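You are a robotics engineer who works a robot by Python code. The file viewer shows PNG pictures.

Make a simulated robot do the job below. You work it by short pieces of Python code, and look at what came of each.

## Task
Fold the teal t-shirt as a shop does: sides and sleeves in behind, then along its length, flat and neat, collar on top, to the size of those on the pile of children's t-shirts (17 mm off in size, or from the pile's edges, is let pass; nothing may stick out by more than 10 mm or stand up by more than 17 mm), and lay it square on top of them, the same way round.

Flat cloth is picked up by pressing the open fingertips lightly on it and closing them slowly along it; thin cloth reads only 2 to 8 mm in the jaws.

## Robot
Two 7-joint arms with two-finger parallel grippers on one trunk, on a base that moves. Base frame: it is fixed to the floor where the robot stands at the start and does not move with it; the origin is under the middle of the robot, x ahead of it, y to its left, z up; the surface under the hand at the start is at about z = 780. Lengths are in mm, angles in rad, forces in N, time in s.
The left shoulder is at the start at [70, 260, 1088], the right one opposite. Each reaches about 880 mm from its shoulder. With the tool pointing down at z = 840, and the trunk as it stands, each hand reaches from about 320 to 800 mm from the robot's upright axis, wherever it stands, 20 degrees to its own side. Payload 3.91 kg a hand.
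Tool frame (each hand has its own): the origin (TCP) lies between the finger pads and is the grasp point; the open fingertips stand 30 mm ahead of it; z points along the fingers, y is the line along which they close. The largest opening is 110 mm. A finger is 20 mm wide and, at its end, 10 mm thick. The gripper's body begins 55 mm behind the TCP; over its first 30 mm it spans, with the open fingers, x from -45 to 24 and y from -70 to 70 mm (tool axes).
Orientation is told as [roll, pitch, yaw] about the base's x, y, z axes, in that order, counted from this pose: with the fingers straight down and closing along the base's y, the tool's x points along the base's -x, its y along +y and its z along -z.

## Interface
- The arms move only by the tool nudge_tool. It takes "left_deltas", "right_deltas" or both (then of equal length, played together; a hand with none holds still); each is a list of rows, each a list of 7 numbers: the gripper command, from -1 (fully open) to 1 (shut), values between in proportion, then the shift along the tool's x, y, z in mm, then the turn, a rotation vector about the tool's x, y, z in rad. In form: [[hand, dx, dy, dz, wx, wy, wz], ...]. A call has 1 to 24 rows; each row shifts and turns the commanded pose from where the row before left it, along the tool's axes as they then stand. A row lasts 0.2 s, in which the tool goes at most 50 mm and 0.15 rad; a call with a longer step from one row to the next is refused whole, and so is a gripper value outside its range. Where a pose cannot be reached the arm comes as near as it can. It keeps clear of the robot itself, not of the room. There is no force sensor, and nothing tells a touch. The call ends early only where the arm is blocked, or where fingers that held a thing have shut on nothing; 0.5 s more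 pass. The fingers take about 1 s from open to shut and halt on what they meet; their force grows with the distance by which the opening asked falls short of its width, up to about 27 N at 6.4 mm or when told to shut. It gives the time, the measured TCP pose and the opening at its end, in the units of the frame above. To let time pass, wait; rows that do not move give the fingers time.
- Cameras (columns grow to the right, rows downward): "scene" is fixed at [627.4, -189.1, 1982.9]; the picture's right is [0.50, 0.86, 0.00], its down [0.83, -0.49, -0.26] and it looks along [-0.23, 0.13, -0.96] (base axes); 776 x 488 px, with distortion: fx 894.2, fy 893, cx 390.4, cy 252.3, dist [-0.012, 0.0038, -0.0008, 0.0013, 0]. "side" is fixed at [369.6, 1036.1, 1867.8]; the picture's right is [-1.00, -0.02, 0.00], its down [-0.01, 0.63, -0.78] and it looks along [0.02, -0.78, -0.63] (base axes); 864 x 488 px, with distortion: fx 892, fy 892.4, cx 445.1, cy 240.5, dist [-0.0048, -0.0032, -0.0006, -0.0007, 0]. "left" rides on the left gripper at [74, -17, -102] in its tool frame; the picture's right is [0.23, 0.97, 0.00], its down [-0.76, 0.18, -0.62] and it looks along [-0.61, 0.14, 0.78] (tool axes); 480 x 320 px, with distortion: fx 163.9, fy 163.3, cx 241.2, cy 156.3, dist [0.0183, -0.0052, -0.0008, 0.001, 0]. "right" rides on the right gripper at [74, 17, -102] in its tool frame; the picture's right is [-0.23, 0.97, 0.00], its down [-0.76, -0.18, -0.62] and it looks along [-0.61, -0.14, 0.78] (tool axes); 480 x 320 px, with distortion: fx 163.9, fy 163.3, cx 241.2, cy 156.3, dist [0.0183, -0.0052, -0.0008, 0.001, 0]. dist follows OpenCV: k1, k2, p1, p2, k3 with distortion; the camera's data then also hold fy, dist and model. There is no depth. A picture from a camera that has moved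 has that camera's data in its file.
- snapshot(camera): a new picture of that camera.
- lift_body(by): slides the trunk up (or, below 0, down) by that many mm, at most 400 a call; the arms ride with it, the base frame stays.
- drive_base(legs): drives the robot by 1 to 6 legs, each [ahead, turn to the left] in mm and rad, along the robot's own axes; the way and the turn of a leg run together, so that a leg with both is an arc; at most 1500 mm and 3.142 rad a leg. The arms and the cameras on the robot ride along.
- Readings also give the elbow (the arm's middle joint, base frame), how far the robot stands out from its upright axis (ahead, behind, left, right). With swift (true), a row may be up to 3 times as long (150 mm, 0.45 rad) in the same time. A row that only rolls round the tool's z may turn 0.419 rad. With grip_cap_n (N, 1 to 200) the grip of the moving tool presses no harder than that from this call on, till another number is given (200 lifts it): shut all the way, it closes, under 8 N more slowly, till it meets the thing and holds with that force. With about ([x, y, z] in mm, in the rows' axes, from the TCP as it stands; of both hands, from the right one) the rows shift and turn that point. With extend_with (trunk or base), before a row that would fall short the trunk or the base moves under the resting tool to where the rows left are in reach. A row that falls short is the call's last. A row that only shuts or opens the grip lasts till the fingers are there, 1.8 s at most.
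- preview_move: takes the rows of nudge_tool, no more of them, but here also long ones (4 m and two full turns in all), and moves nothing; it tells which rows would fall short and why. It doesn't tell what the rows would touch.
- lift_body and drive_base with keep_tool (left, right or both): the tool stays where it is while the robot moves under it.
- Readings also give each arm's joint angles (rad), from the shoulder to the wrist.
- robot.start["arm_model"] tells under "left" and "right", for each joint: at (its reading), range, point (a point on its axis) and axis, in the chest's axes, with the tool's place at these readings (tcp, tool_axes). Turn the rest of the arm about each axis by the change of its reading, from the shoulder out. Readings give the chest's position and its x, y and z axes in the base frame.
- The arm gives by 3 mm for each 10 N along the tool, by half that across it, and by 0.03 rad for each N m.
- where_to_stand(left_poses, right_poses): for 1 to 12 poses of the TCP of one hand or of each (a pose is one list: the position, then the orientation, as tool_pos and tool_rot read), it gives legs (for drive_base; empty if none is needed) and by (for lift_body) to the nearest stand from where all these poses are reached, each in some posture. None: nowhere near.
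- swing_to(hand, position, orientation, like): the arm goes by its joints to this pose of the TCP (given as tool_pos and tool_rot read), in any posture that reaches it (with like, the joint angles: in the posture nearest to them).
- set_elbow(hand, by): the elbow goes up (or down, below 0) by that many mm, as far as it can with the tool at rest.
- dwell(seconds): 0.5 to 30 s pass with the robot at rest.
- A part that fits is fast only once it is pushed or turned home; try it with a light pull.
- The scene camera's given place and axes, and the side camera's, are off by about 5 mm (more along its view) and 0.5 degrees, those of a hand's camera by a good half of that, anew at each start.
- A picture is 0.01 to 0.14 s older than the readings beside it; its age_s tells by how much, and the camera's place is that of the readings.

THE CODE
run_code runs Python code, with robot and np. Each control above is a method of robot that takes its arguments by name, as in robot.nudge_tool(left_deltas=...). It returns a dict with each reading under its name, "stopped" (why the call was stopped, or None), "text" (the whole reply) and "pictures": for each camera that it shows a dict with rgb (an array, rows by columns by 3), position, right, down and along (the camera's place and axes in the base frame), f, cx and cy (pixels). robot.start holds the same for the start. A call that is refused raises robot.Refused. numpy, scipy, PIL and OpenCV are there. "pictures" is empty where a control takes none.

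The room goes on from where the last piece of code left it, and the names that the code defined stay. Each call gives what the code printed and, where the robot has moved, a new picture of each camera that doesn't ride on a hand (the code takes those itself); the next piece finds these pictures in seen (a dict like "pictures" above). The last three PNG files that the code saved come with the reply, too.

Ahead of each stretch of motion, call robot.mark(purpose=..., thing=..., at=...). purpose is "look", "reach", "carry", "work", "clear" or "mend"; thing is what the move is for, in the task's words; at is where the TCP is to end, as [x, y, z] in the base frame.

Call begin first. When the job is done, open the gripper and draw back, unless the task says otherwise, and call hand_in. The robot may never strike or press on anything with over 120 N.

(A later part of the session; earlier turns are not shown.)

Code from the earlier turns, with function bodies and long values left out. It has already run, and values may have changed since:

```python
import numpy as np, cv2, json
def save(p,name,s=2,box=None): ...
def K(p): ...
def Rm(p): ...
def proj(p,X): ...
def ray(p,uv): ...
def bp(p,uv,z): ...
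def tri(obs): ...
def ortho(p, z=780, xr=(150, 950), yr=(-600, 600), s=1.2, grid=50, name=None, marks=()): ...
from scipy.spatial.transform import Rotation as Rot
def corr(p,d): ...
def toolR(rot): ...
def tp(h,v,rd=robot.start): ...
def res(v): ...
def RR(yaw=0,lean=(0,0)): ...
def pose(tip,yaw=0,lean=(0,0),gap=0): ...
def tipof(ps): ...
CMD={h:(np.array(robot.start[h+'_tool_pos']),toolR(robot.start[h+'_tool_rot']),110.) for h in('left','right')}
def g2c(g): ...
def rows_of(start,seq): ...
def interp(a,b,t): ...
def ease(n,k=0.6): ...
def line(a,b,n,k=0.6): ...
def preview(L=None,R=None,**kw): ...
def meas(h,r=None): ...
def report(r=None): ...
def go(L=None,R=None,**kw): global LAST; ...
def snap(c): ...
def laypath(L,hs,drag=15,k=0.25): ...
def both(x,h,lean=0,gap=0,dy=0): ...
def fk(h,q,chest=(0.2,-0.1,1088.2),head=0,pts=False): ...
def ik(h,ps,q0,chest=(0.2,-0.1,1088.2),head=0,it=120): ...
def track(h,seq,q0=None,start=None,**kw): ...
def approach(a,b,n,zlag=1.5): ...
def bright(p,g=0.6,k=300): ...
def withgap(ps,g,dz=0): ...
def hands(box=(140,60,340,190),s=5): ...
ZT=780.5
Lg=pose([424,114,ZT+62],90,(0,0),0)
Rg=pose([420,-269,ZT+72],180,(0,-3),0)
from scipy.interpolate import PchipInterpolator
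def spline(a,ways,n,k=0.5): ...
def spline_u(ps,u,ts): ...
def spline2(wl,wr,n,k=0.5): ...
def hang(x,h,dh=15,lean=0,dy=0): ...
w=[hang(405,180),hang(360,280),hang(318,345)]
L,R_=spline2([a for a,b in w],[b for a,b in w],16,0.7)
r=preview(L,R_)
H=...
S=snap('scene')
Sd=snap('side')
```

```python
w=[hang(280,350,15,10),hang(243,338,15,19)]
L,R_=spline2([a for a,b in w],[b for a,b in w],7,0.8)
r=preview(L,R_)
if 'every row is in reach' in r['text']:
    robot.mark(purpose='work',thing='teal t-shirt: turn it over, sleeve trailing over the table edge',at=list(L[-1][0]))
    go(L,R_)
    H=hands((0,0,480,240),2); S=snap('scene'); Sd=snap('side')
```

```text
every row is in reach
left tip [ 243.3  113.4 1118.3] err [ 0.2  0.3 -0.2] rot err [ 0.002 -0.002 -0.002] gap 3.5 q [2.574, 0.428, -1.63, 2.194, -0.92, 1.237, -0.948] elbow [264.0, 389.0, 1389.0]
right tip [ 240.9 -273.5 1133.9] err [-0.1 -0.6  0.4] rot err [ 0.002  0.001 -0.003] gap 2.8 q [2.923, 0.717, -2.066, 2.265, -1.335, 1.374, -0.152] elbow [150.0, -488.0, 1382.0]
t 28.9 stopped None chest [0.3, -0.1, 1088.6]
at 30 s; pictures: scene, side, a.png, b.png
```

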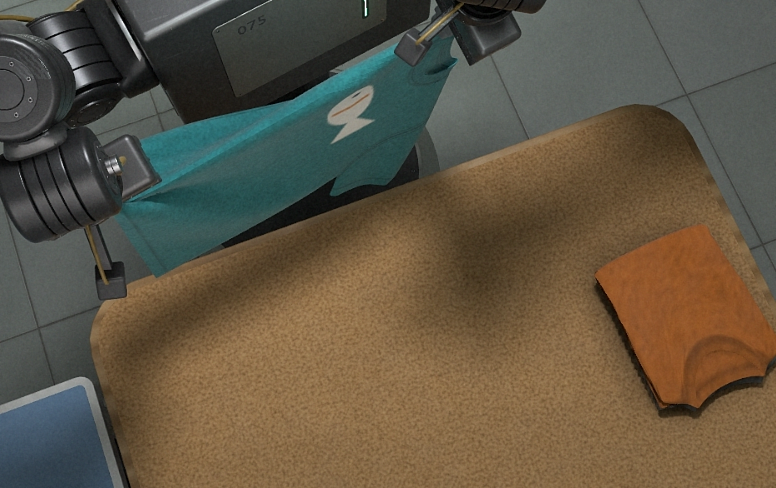

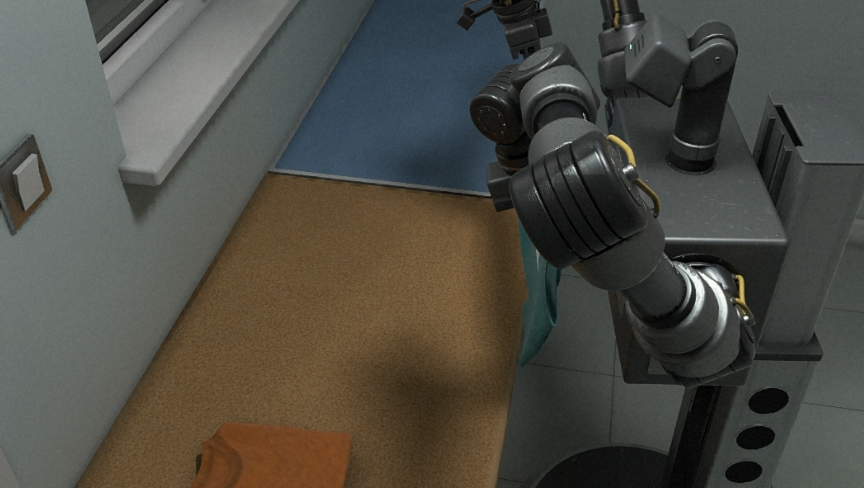

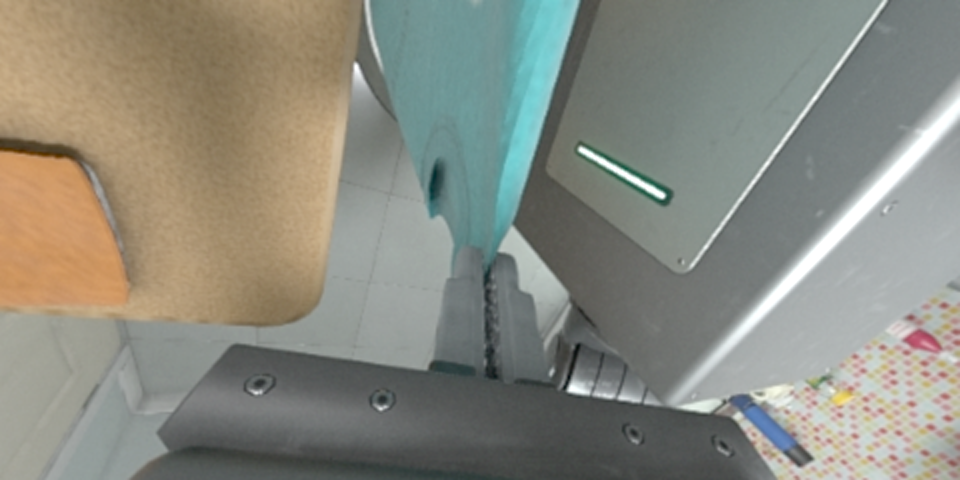

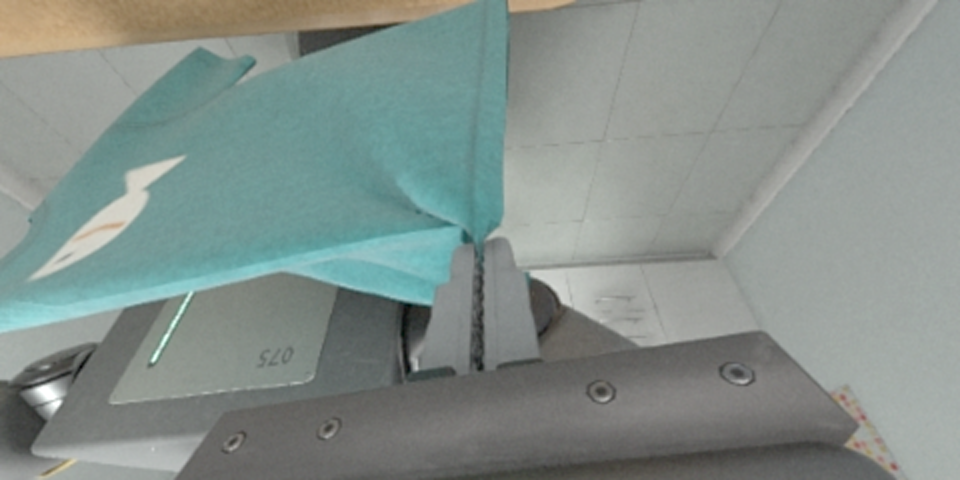

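```python
w=[hang(247,305,15,19),hang(300,273,15,17),hang(370,241,15,14),hang(432,210,15,12),hang(505,158,14,10),hang(585,80,12,6)]
L,R_=spline2([a for a,b in w],[b for a,b in w],24,0.5)
r=preview(L,R_)
if 'every row is in reach' in r['text']:
    robot.mark(purpose='work',thing='teal t-shirt: lay it face down with the first side folded in',at=list(L[-1][0]))
    go(L,R_)
    H=hands((0,0,480,240),2); S=snap('scene'); Sd=snap('side')
    ortho(S,z=783,name='o1.png',xr=(230,800),yr=(-400,400),s=1.6)
```

```text
every row is in reach
left tip [584.9 113.1 860.2] err [-0.1  0.  -0.3] rot err [ 0.002  0.    -0.002] gap 3.5 q [1.995, 0.065, -2.243, 1.318, -1.084, 0.661, -1.908] elbow [424.0, 261.0, 1227.0]
right tip [ 582.8 -272.9  872.2] err [-0.1 -0.  -0.3] rot err [0.003 0.    0.005] gap 2.8 q [2.042, 0.419, -2.281, 1.428, -1.147, 0.609, -0.621] elbow [396.0, -393.0, 1232.0]
t 35.9 stopped None chest [0.3, -0.1, 1089.0]
at 36 s; pictures: scene, side, a.png, b.png, o1.png
```

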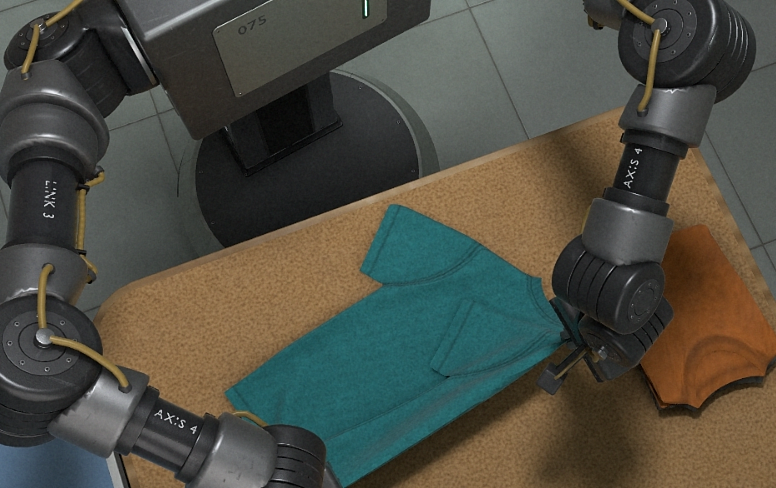

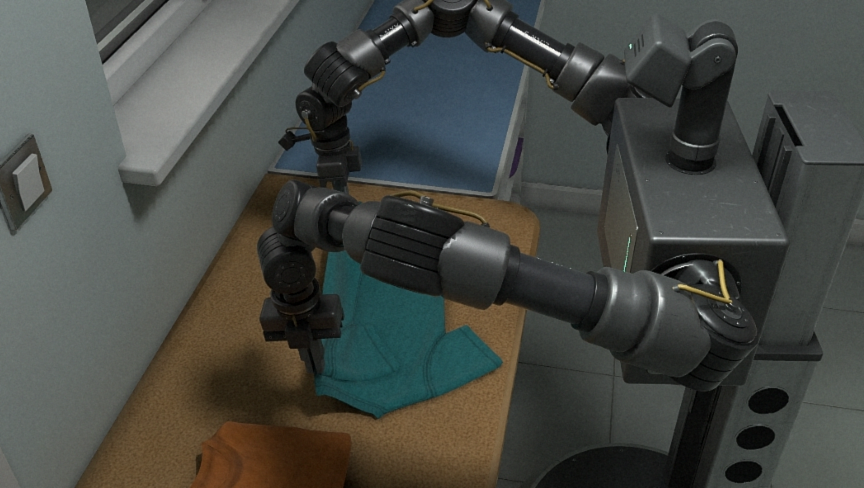

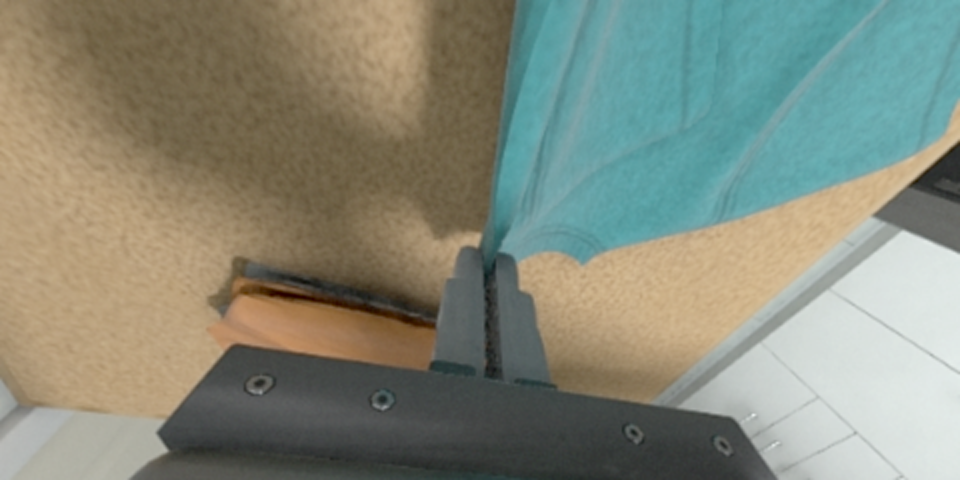

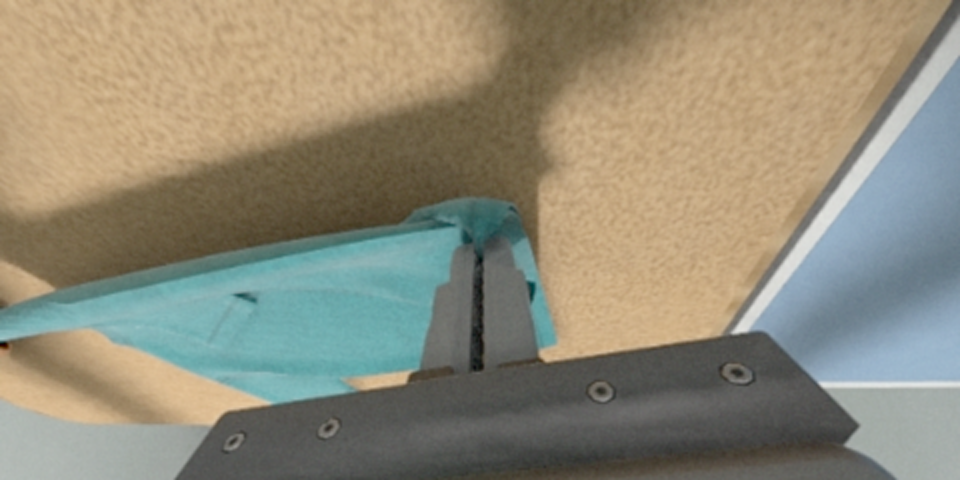

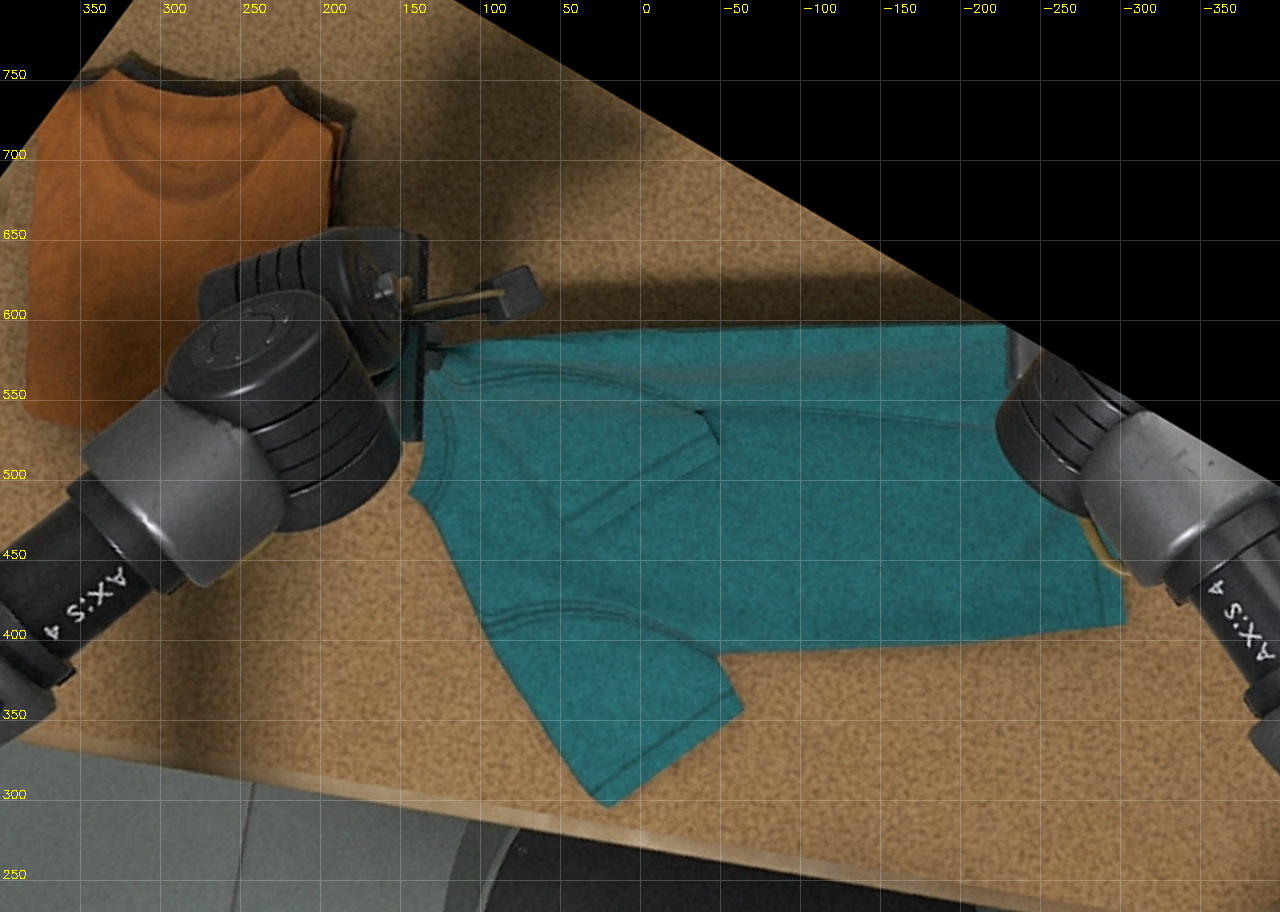

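```python
w=[hang(625,42,10,3),(pose([653,113,ZT+7],90,(1,0),0),pose([655,-273,ZT+11],180,(3,-3),0))]
L,R_=spline2([a for a,b in w],[b for a,b in w],9,0.8)
r=preview(L,R_)
if 'every row is in reach' in r['text']:
    robot.mark(purpose='work',thing='teal t-shirt: lay it face down with the first side folded in',at=list(L[-1][0]))
    go(L,R_)
    H=hands((0,0,480,240),3); S=snap('scene'); Sd=snap('side')
    ortho(S,z=783,name='o1.png',xr=(230,800),yr=(-400,400),s=1.6)
```

```text
every row is in reach
left tip [652.6 111.9 788.5] err [-0.4 -1.   1. ] rot err [-0.002 -0.    -0.004] gap 3.5 q [1.784, -0.033, -2.286, 0.942, -1.082, 0.6, -2.1] elbow [443.0, 224.0, 1148.0]
right tip [ 653.5 -272.9  791.7] err [-1.5  0.1  0.2] rot err [-0.     0.002  0.002] gap 2.8 q [1.789, 0.286, -2.265, 0.995, -1.138, 0.586, -0.826] elbow [435.0, -344.0, 1149.0]
t 38.3 stopped None chest [-0.3, -0.1, 1088.5]
at 38 s; pictures: scene, side, a.png, b.png, o1.png
```

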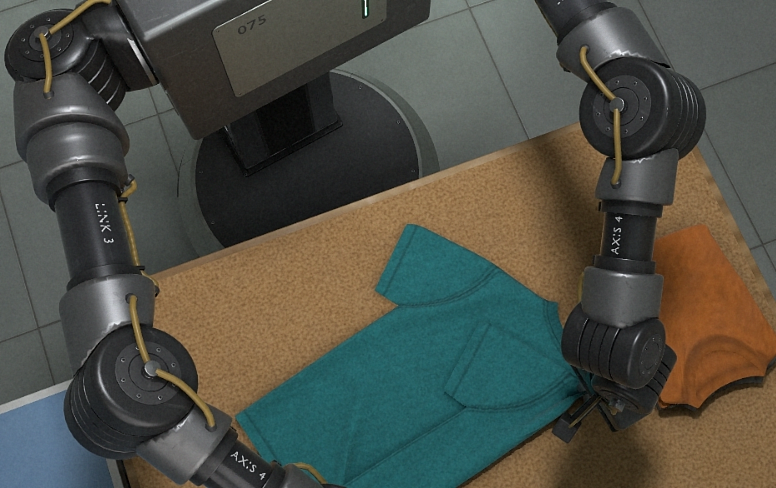

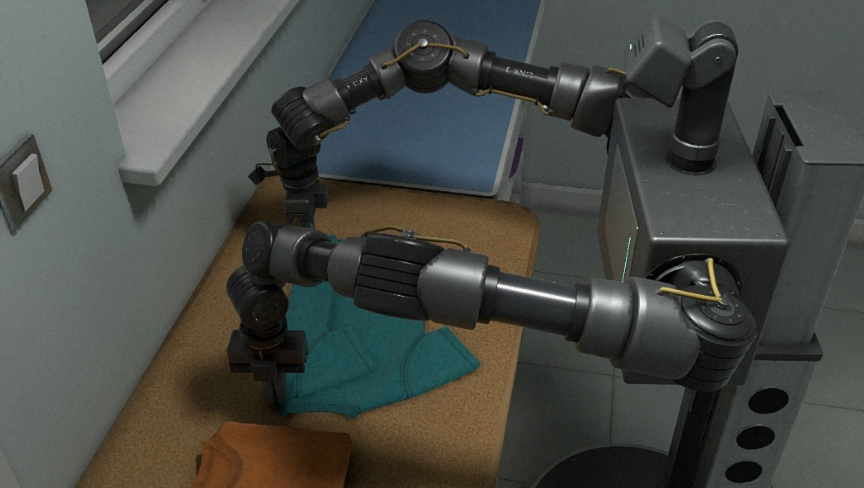

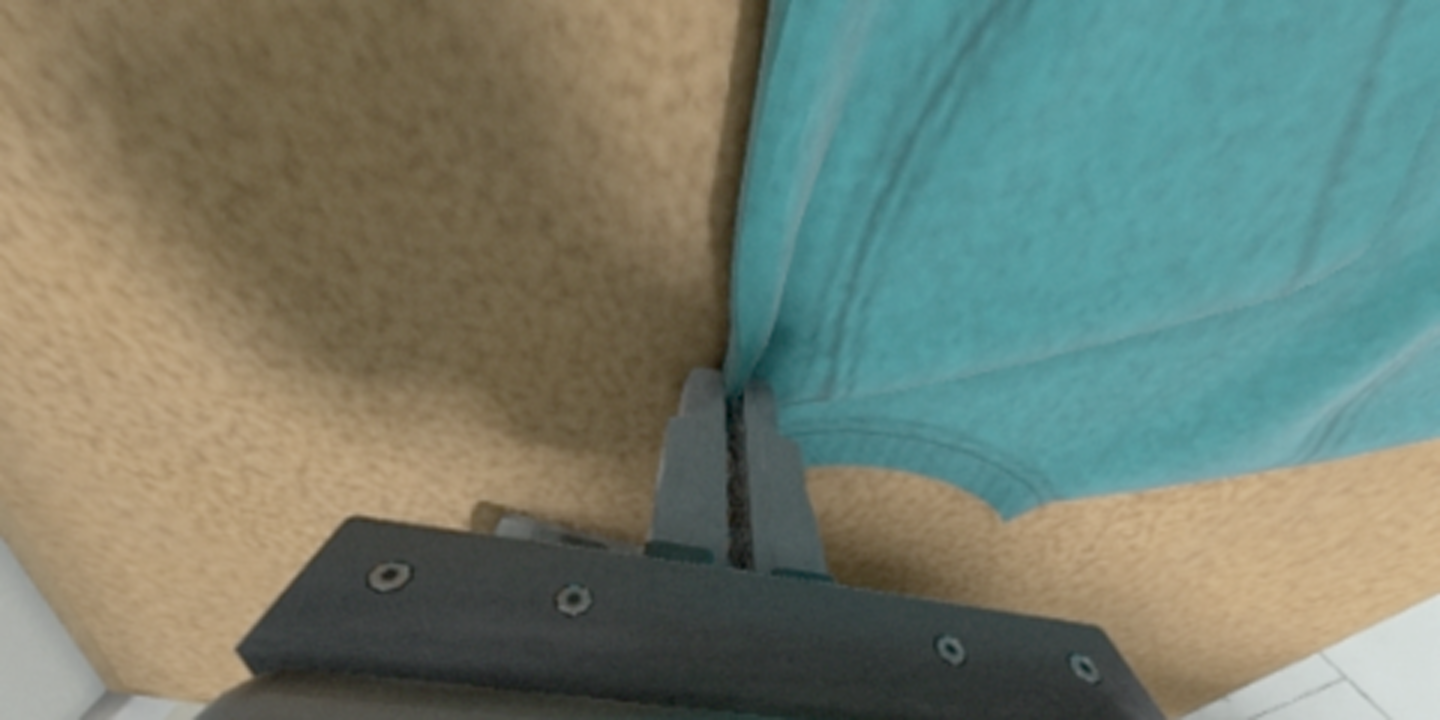

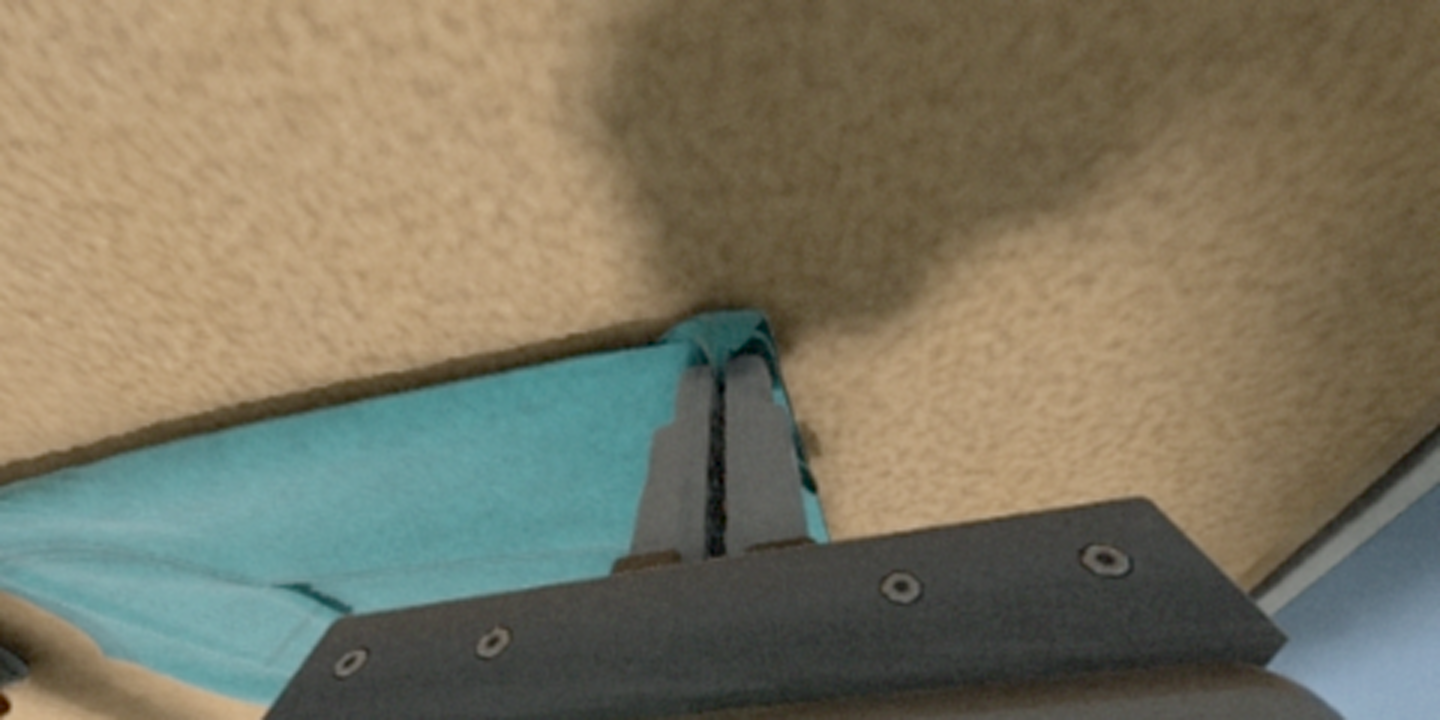

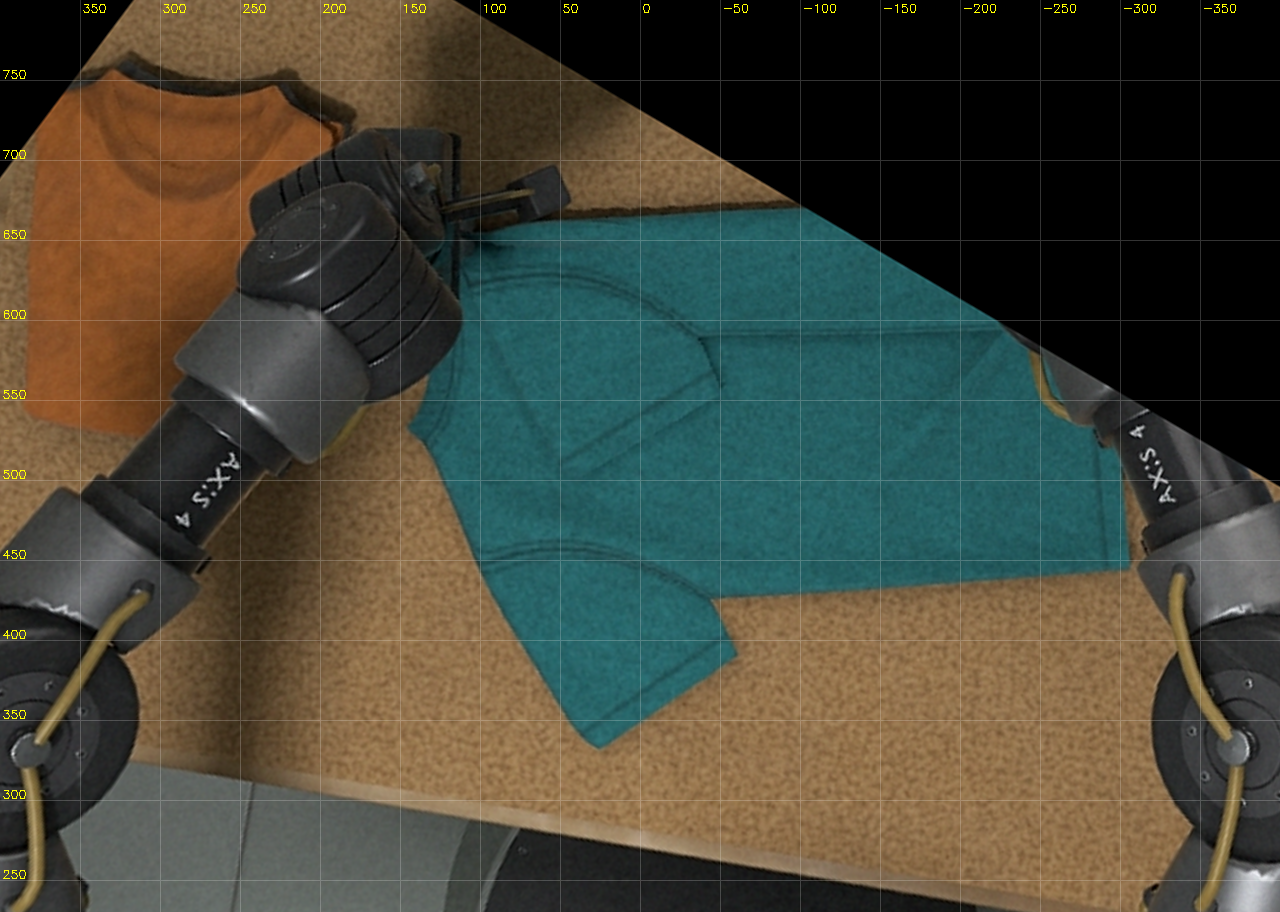

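```python
def lp(x,h,g): return pose([x,113,ZT+h],90,(0,0),g)
def rp(y,h,g): return pose([655,y,ZT+h],180,(2,-3),g)
L=[lp(655,8,10),lp(659,8.5,18),lp(663,9,26),lp(668,10,26),lp(674,12,26),lp(674,22,26),lp(668,42,28),lp(655,65,30)]
R_=[rp(-276,11,10),rp(-280,11,18),rp(-284,11,26),rp(-291,11,26),rp(-299,12,26),rp(-305,22,26),rp(-306,42,28),rp(-306,65,30)]
r=preview(L,R_)
if 'every row is in reach' in r['text']:
    robot.mark(purpose='clear',thing='teal t-shirt: let go of the first fold',at=list(L[-1][0]))
    go(L,R_)
    H=hands((0,0,480,240),3); S=snap('scene'); Sd=snap('side')
    ortho(S,z=783,name='o1.png',xr=(230,800),yr=(-400,400),s=1.6)
```

```text
every row is in reach
left tip [654.7 112.6 846.1] err [-0.3 -0.3  0.6] rot err [-0.002  0.    -0.004] gap 30.4 q [1.876, -0.021, -2.234, 0.96, -1.173, 0.627, -2.138] elbow [436.0, 228.0, 1183.0]
right tip [ 654.2 -305.9  845.8] err [-0.7  0.1  0.3] rot err [0.002 0.    0.001] gap 29.7 q [1.874, 0.347, -2.232, 0.993, -1.246, 0.6, -0.932] elbow [423.0, -366.0, 1178.9]
t 40.7 stopped None chest [-0.1, 0.1, 1088.1]
at 41 s; pictures: scene, side, a.png, b.png, o1.png
```

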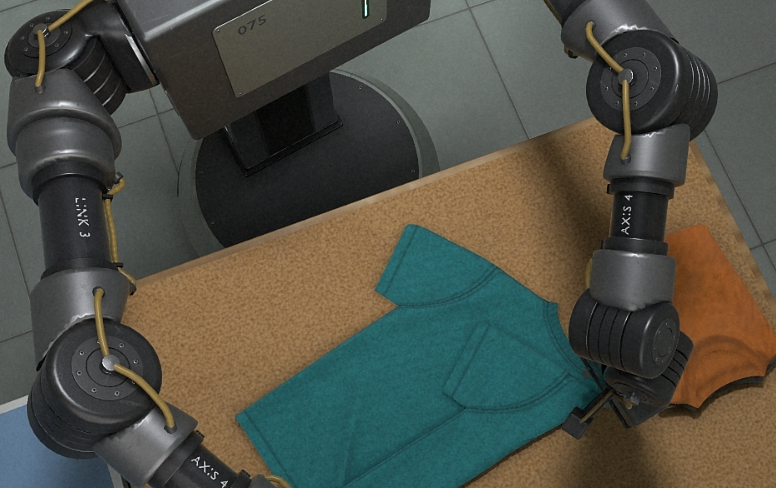

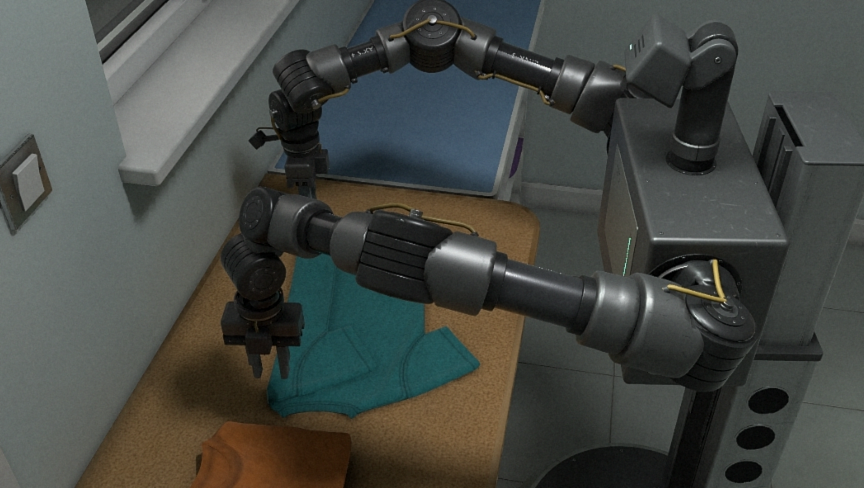

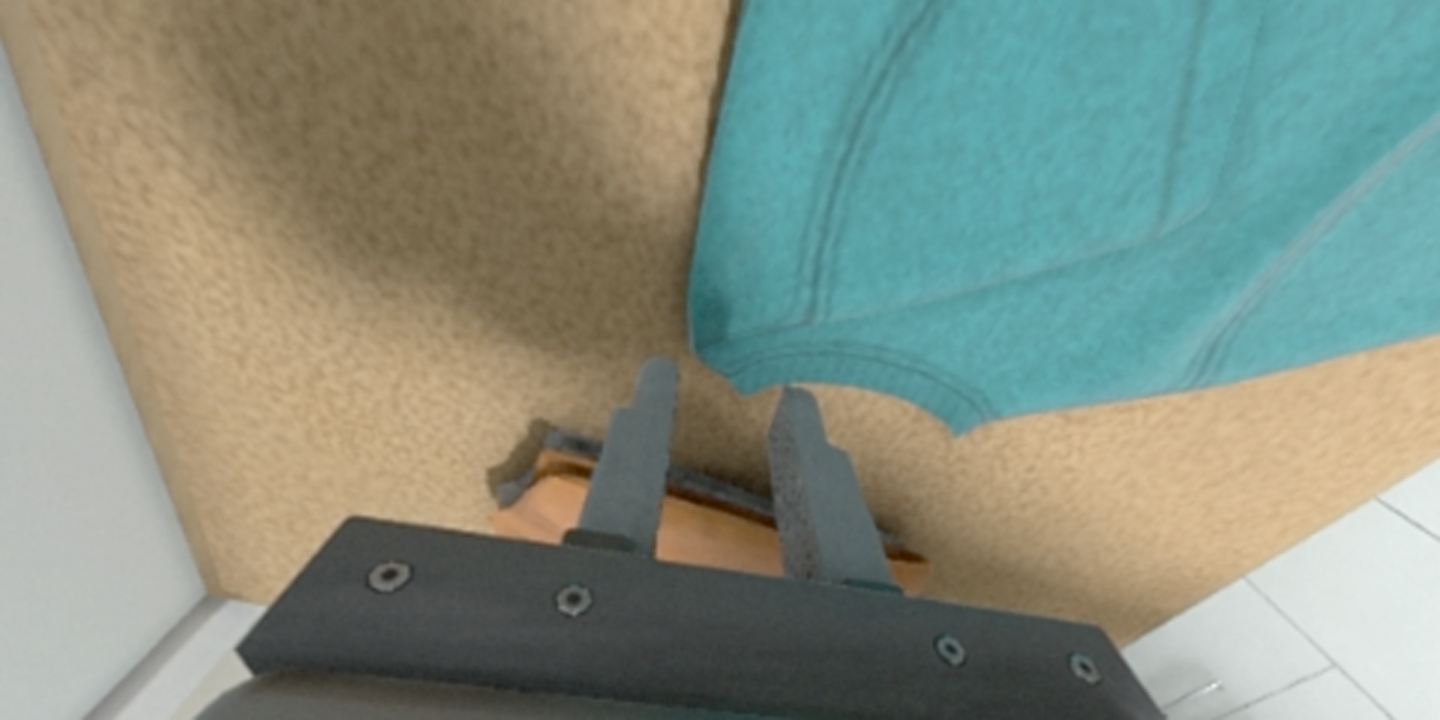

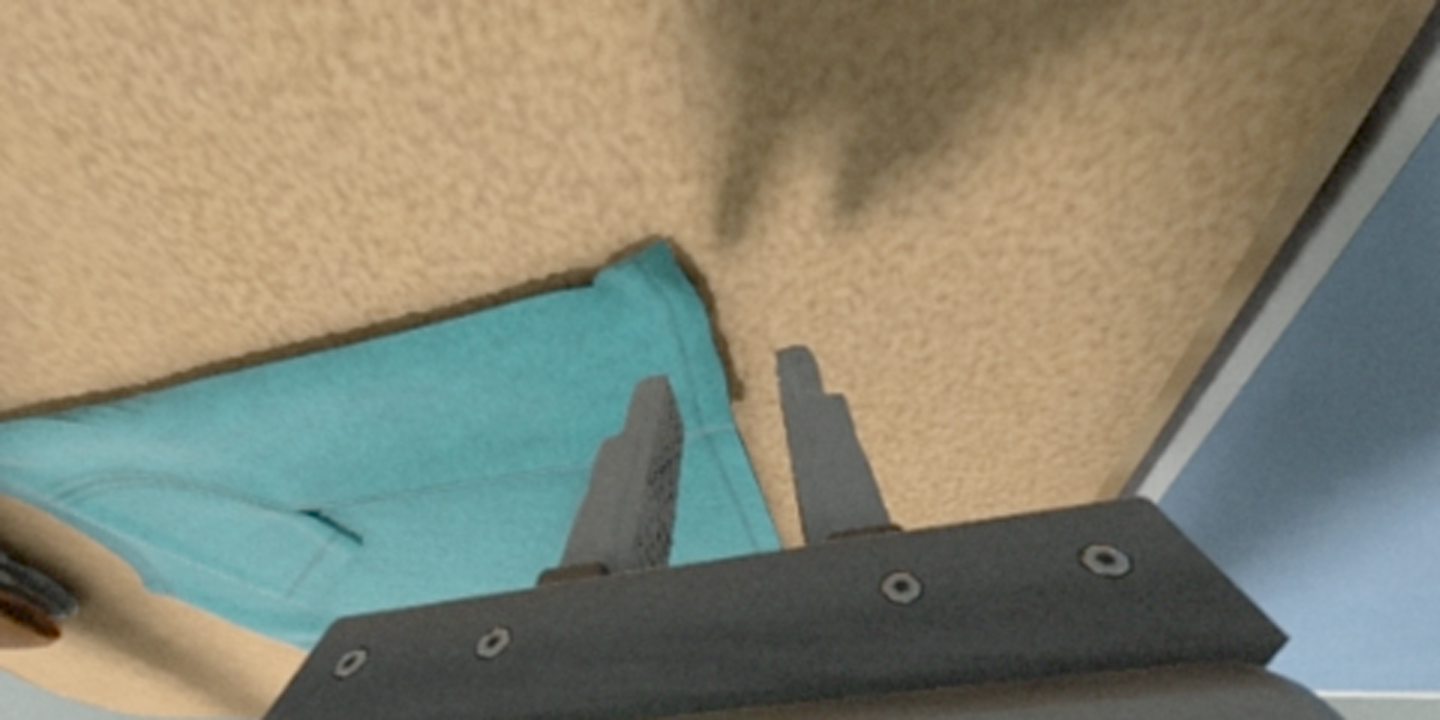

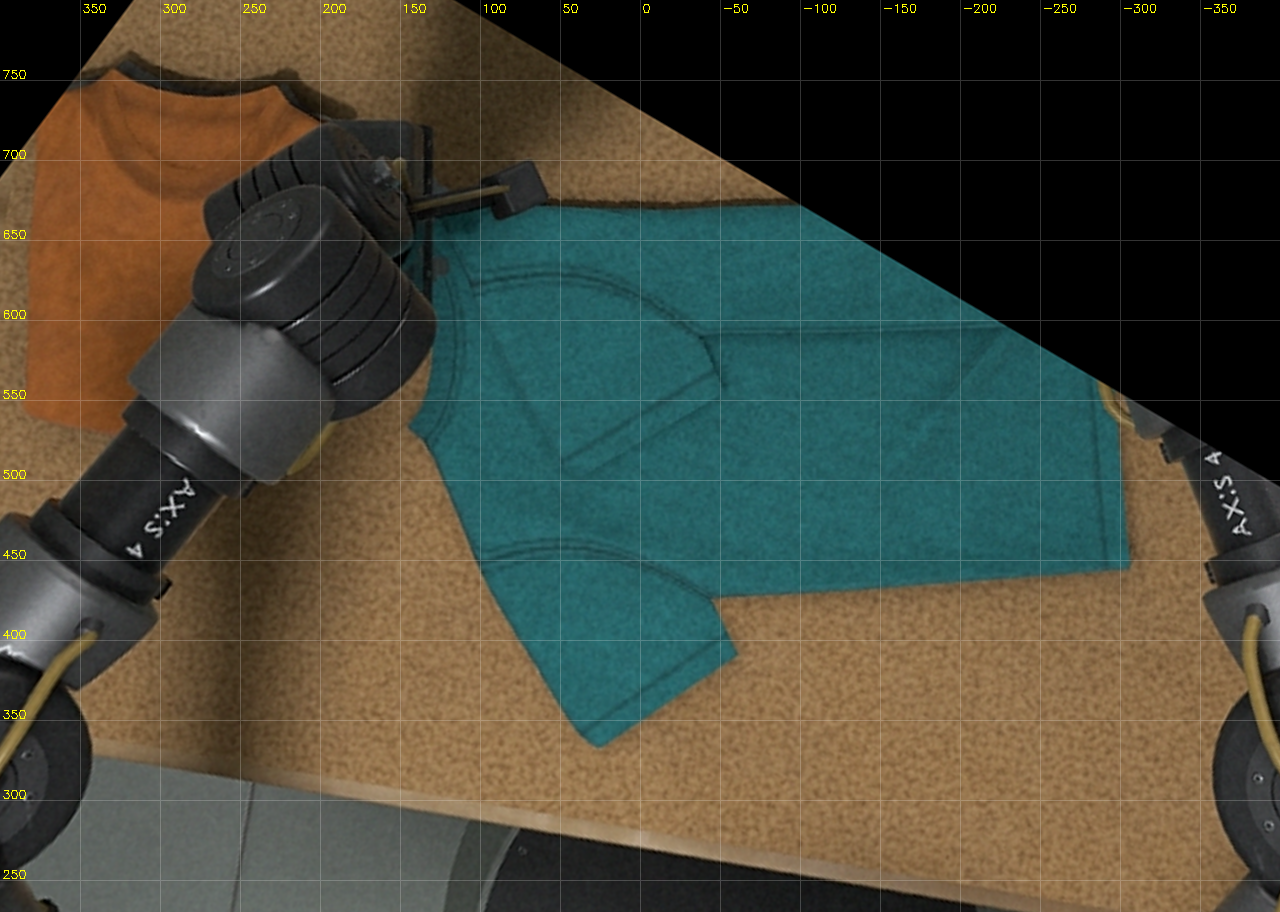

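```python
H5=H; S5=S
ortho(bright(H['left']),z=786,xr=(400,740),yr=(-20,220),s=3,grid=20,name='o1.png')
ortho(bright(H['right']),z=786,xr=(500,740),yr=(-340,60),s=3,grid=20,name='o2.png')
save(bright(H['right']),'a.png',10,(170,65,270,165))
```

```text
at 41 s; pictures: o1.png, o2.png, a.png
```

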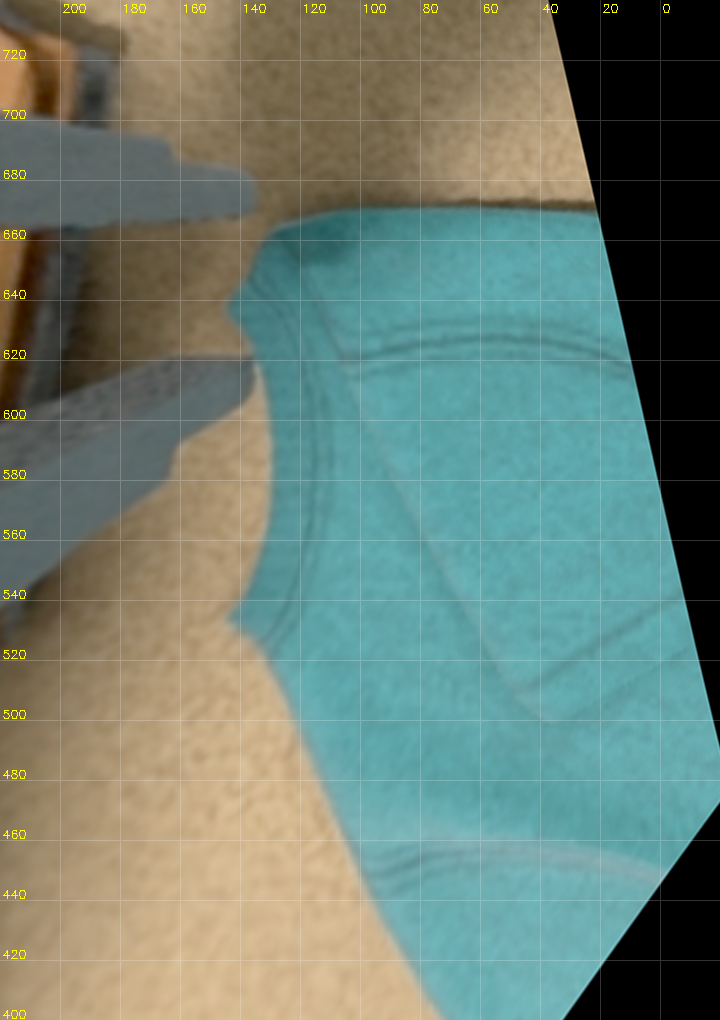

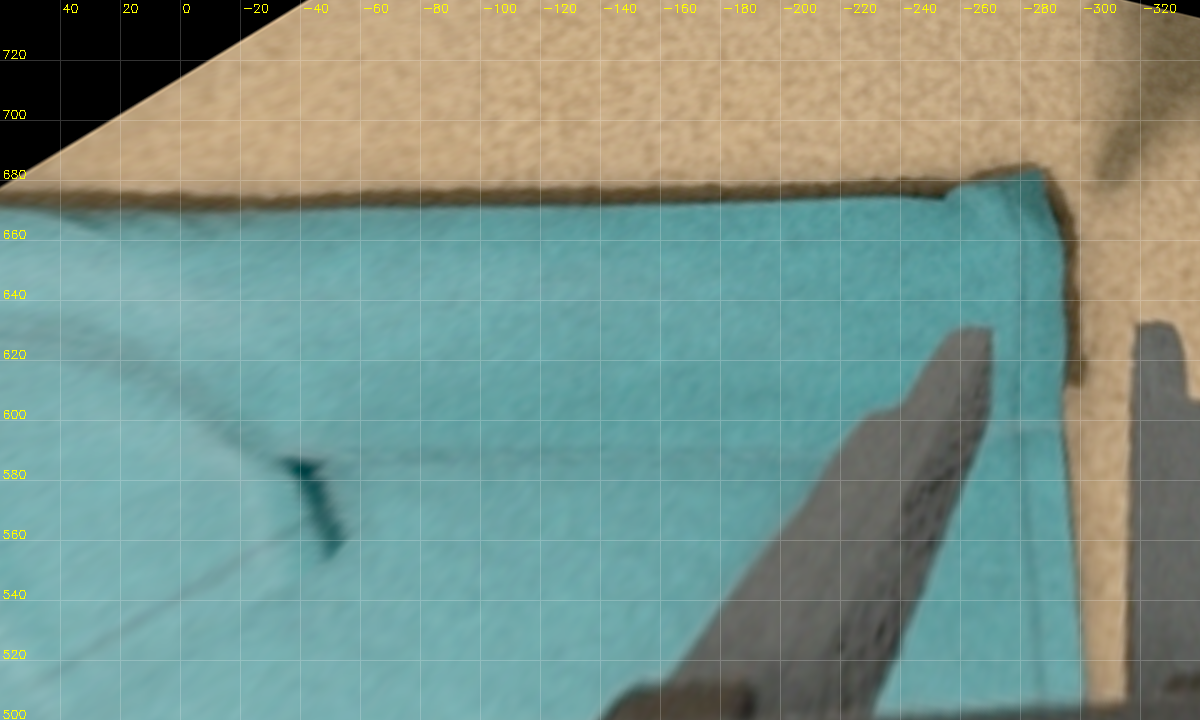

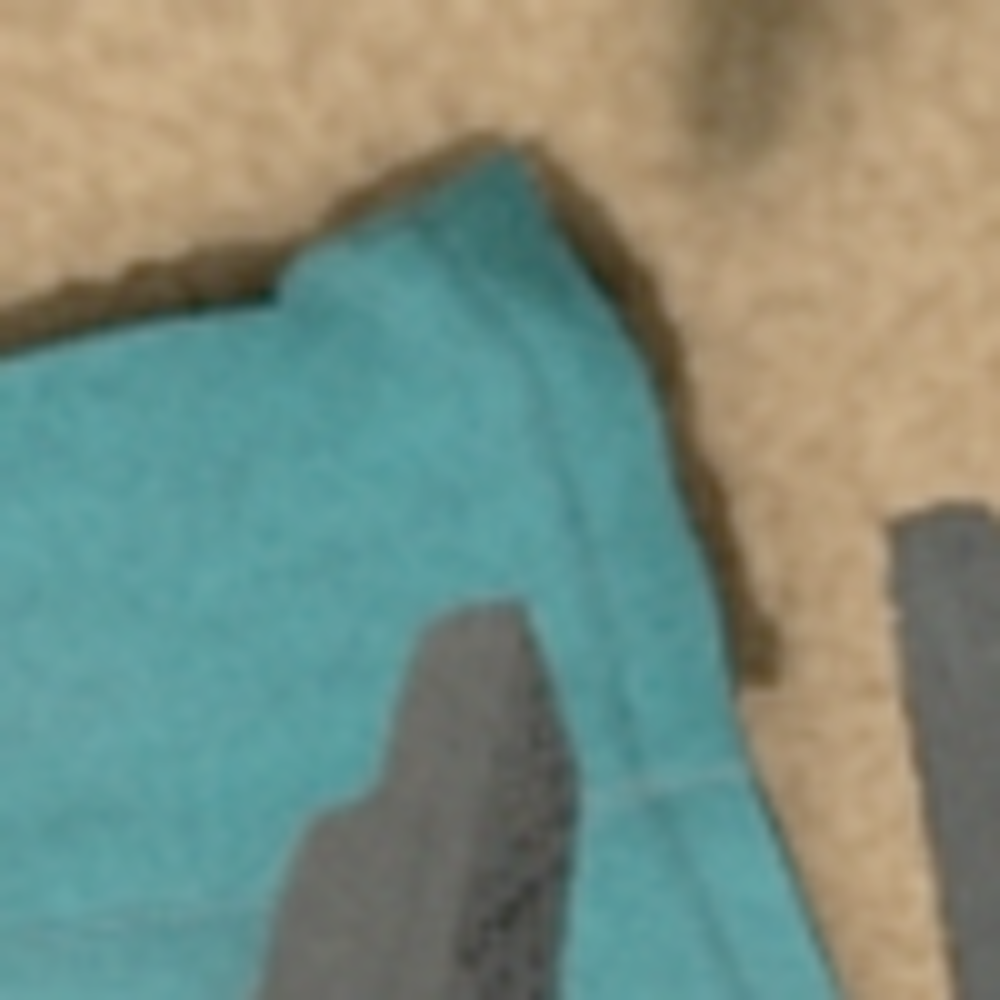

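```python
Lg=pose([345,22,ZT+16],90,(-3,0),34); Rg=pose([454,-292,ZT+16],90,(-3,0),30)
L=approach(CMD['left'],Lg,13,2.5); R_=approach(CMD['right'],Rg,13,2.5)
r=preview(L,R_)
if 'every row is in reach' in r['text']:
    robot.mark(purpose='reach',thing='teal t-shirt, near sleeve tip and hem corner',at=list(Lg[0]))
    go(L,R_)
    H={c:snap(c) for c in('left','right')}; S=snap('scene'); Sd=snap('side')
    ortho(bright(H['left']),z=783,xr=(300,560),yr=(-80,160),s=3,grid=20,name='o1.png')
    ortho(bright(H['right']),z=783,xr=(400,720),yr=(-340,-140),s=3,grid=20,name='o2.png')
    ortho(bright(Sd),z=785,name='o3.png',xr=(300,740),yr=(-350,200),s=2,grid=20)
```

```text
every row is in reach
Traceback (most recent call last):
  File "code23", line 7, in <module>
    go(L,R_)
    ~~^^^^^^
  File "code7", line 47, in go
    assert np.linalg.norm(rw[:,1:4],axis=1).max()<=50 and (np.linalg.norm(rw[:,4:],axis=1).max()<=0.15 or kw.get('swift')),(h,np.linalg.norm(rw[:,1:4],axis=1).max(),np.linalg.norm(rw[:,4:],axis=1).max())
           ^^^^^^^^^^^^^^^^^^^^^^^^^^^^^^^^^^^^^^^^^^^^^^^^^^^^^^^^^^^^^^^^^^^^^^^^^^^^^^^^^^^^^^^^^^^^^^^^^^^^^^^^^^^^^^^
AssertionError: ('right', np.float64(20.07742985299419), np.float64(0.15097631938801281))
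at 41 s; pictures: scene, side
```

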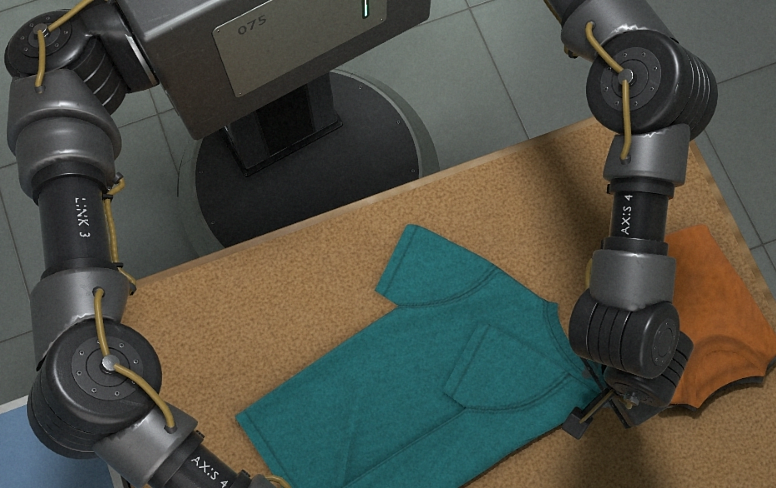

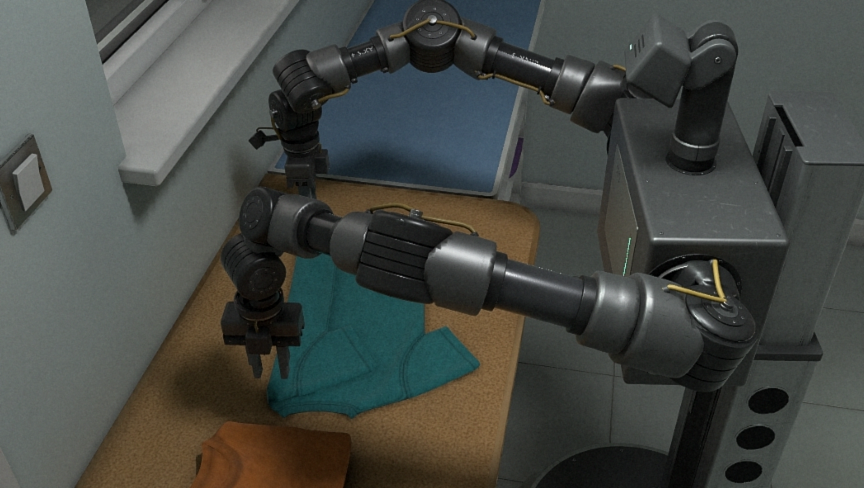

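```python
L=approach(CMD['left'],Lg,14,2.5); R_=approach(CMD['right'],Rg,14,2.5)
robot.mark(purpose='reach',thing='teal t-shirt, near sleeve tip and hem corner',at=list(Lg[0]))
go(L,R_)
H={c:snap(c) for c in('left','right')}; S=snap('scene'); Sd=snap('side')
ortho(bright(H['left']),z=783,xr=(300,560),yr=(-80,160),s=3,grid=20,name='o1.png')
ortho(bright(H['right']),z=783,xr=(400,720),yr=(-340,-140),s=3,grid=20,name='o2.png')
ortho(bright(Sd),z=785,name='o3.png',xr=(300,740),yr=(-350,200),s=2,grid=20)
```

```text
left tip [344.4  21.3 796.4] err [-0.5 -0.7 -0.1] rot err [-0.     0.003  0.   ] gap 33.2 q [1.84, -0.049, -1.85, 2.22, -1.208, 0.005, -0.902] elbow [435.0, 212.0, 1181.0]
right tip [ 452.8 -292.2  796.3] err [-1.2 -0.4 -0.2] rot err [0.005 0.    0.003] gap 29.7 q [1.85, 0.77, -1.981, 2.149, -1.269, 0.002, 1.344] elbow [354.0, -503.0, 1156.9]
t 44.0 stopped None chest [0.0, -0.4, 1088.9]
at 44 s; pictures: scene, side, o1.png, o2.png, o3.png
```

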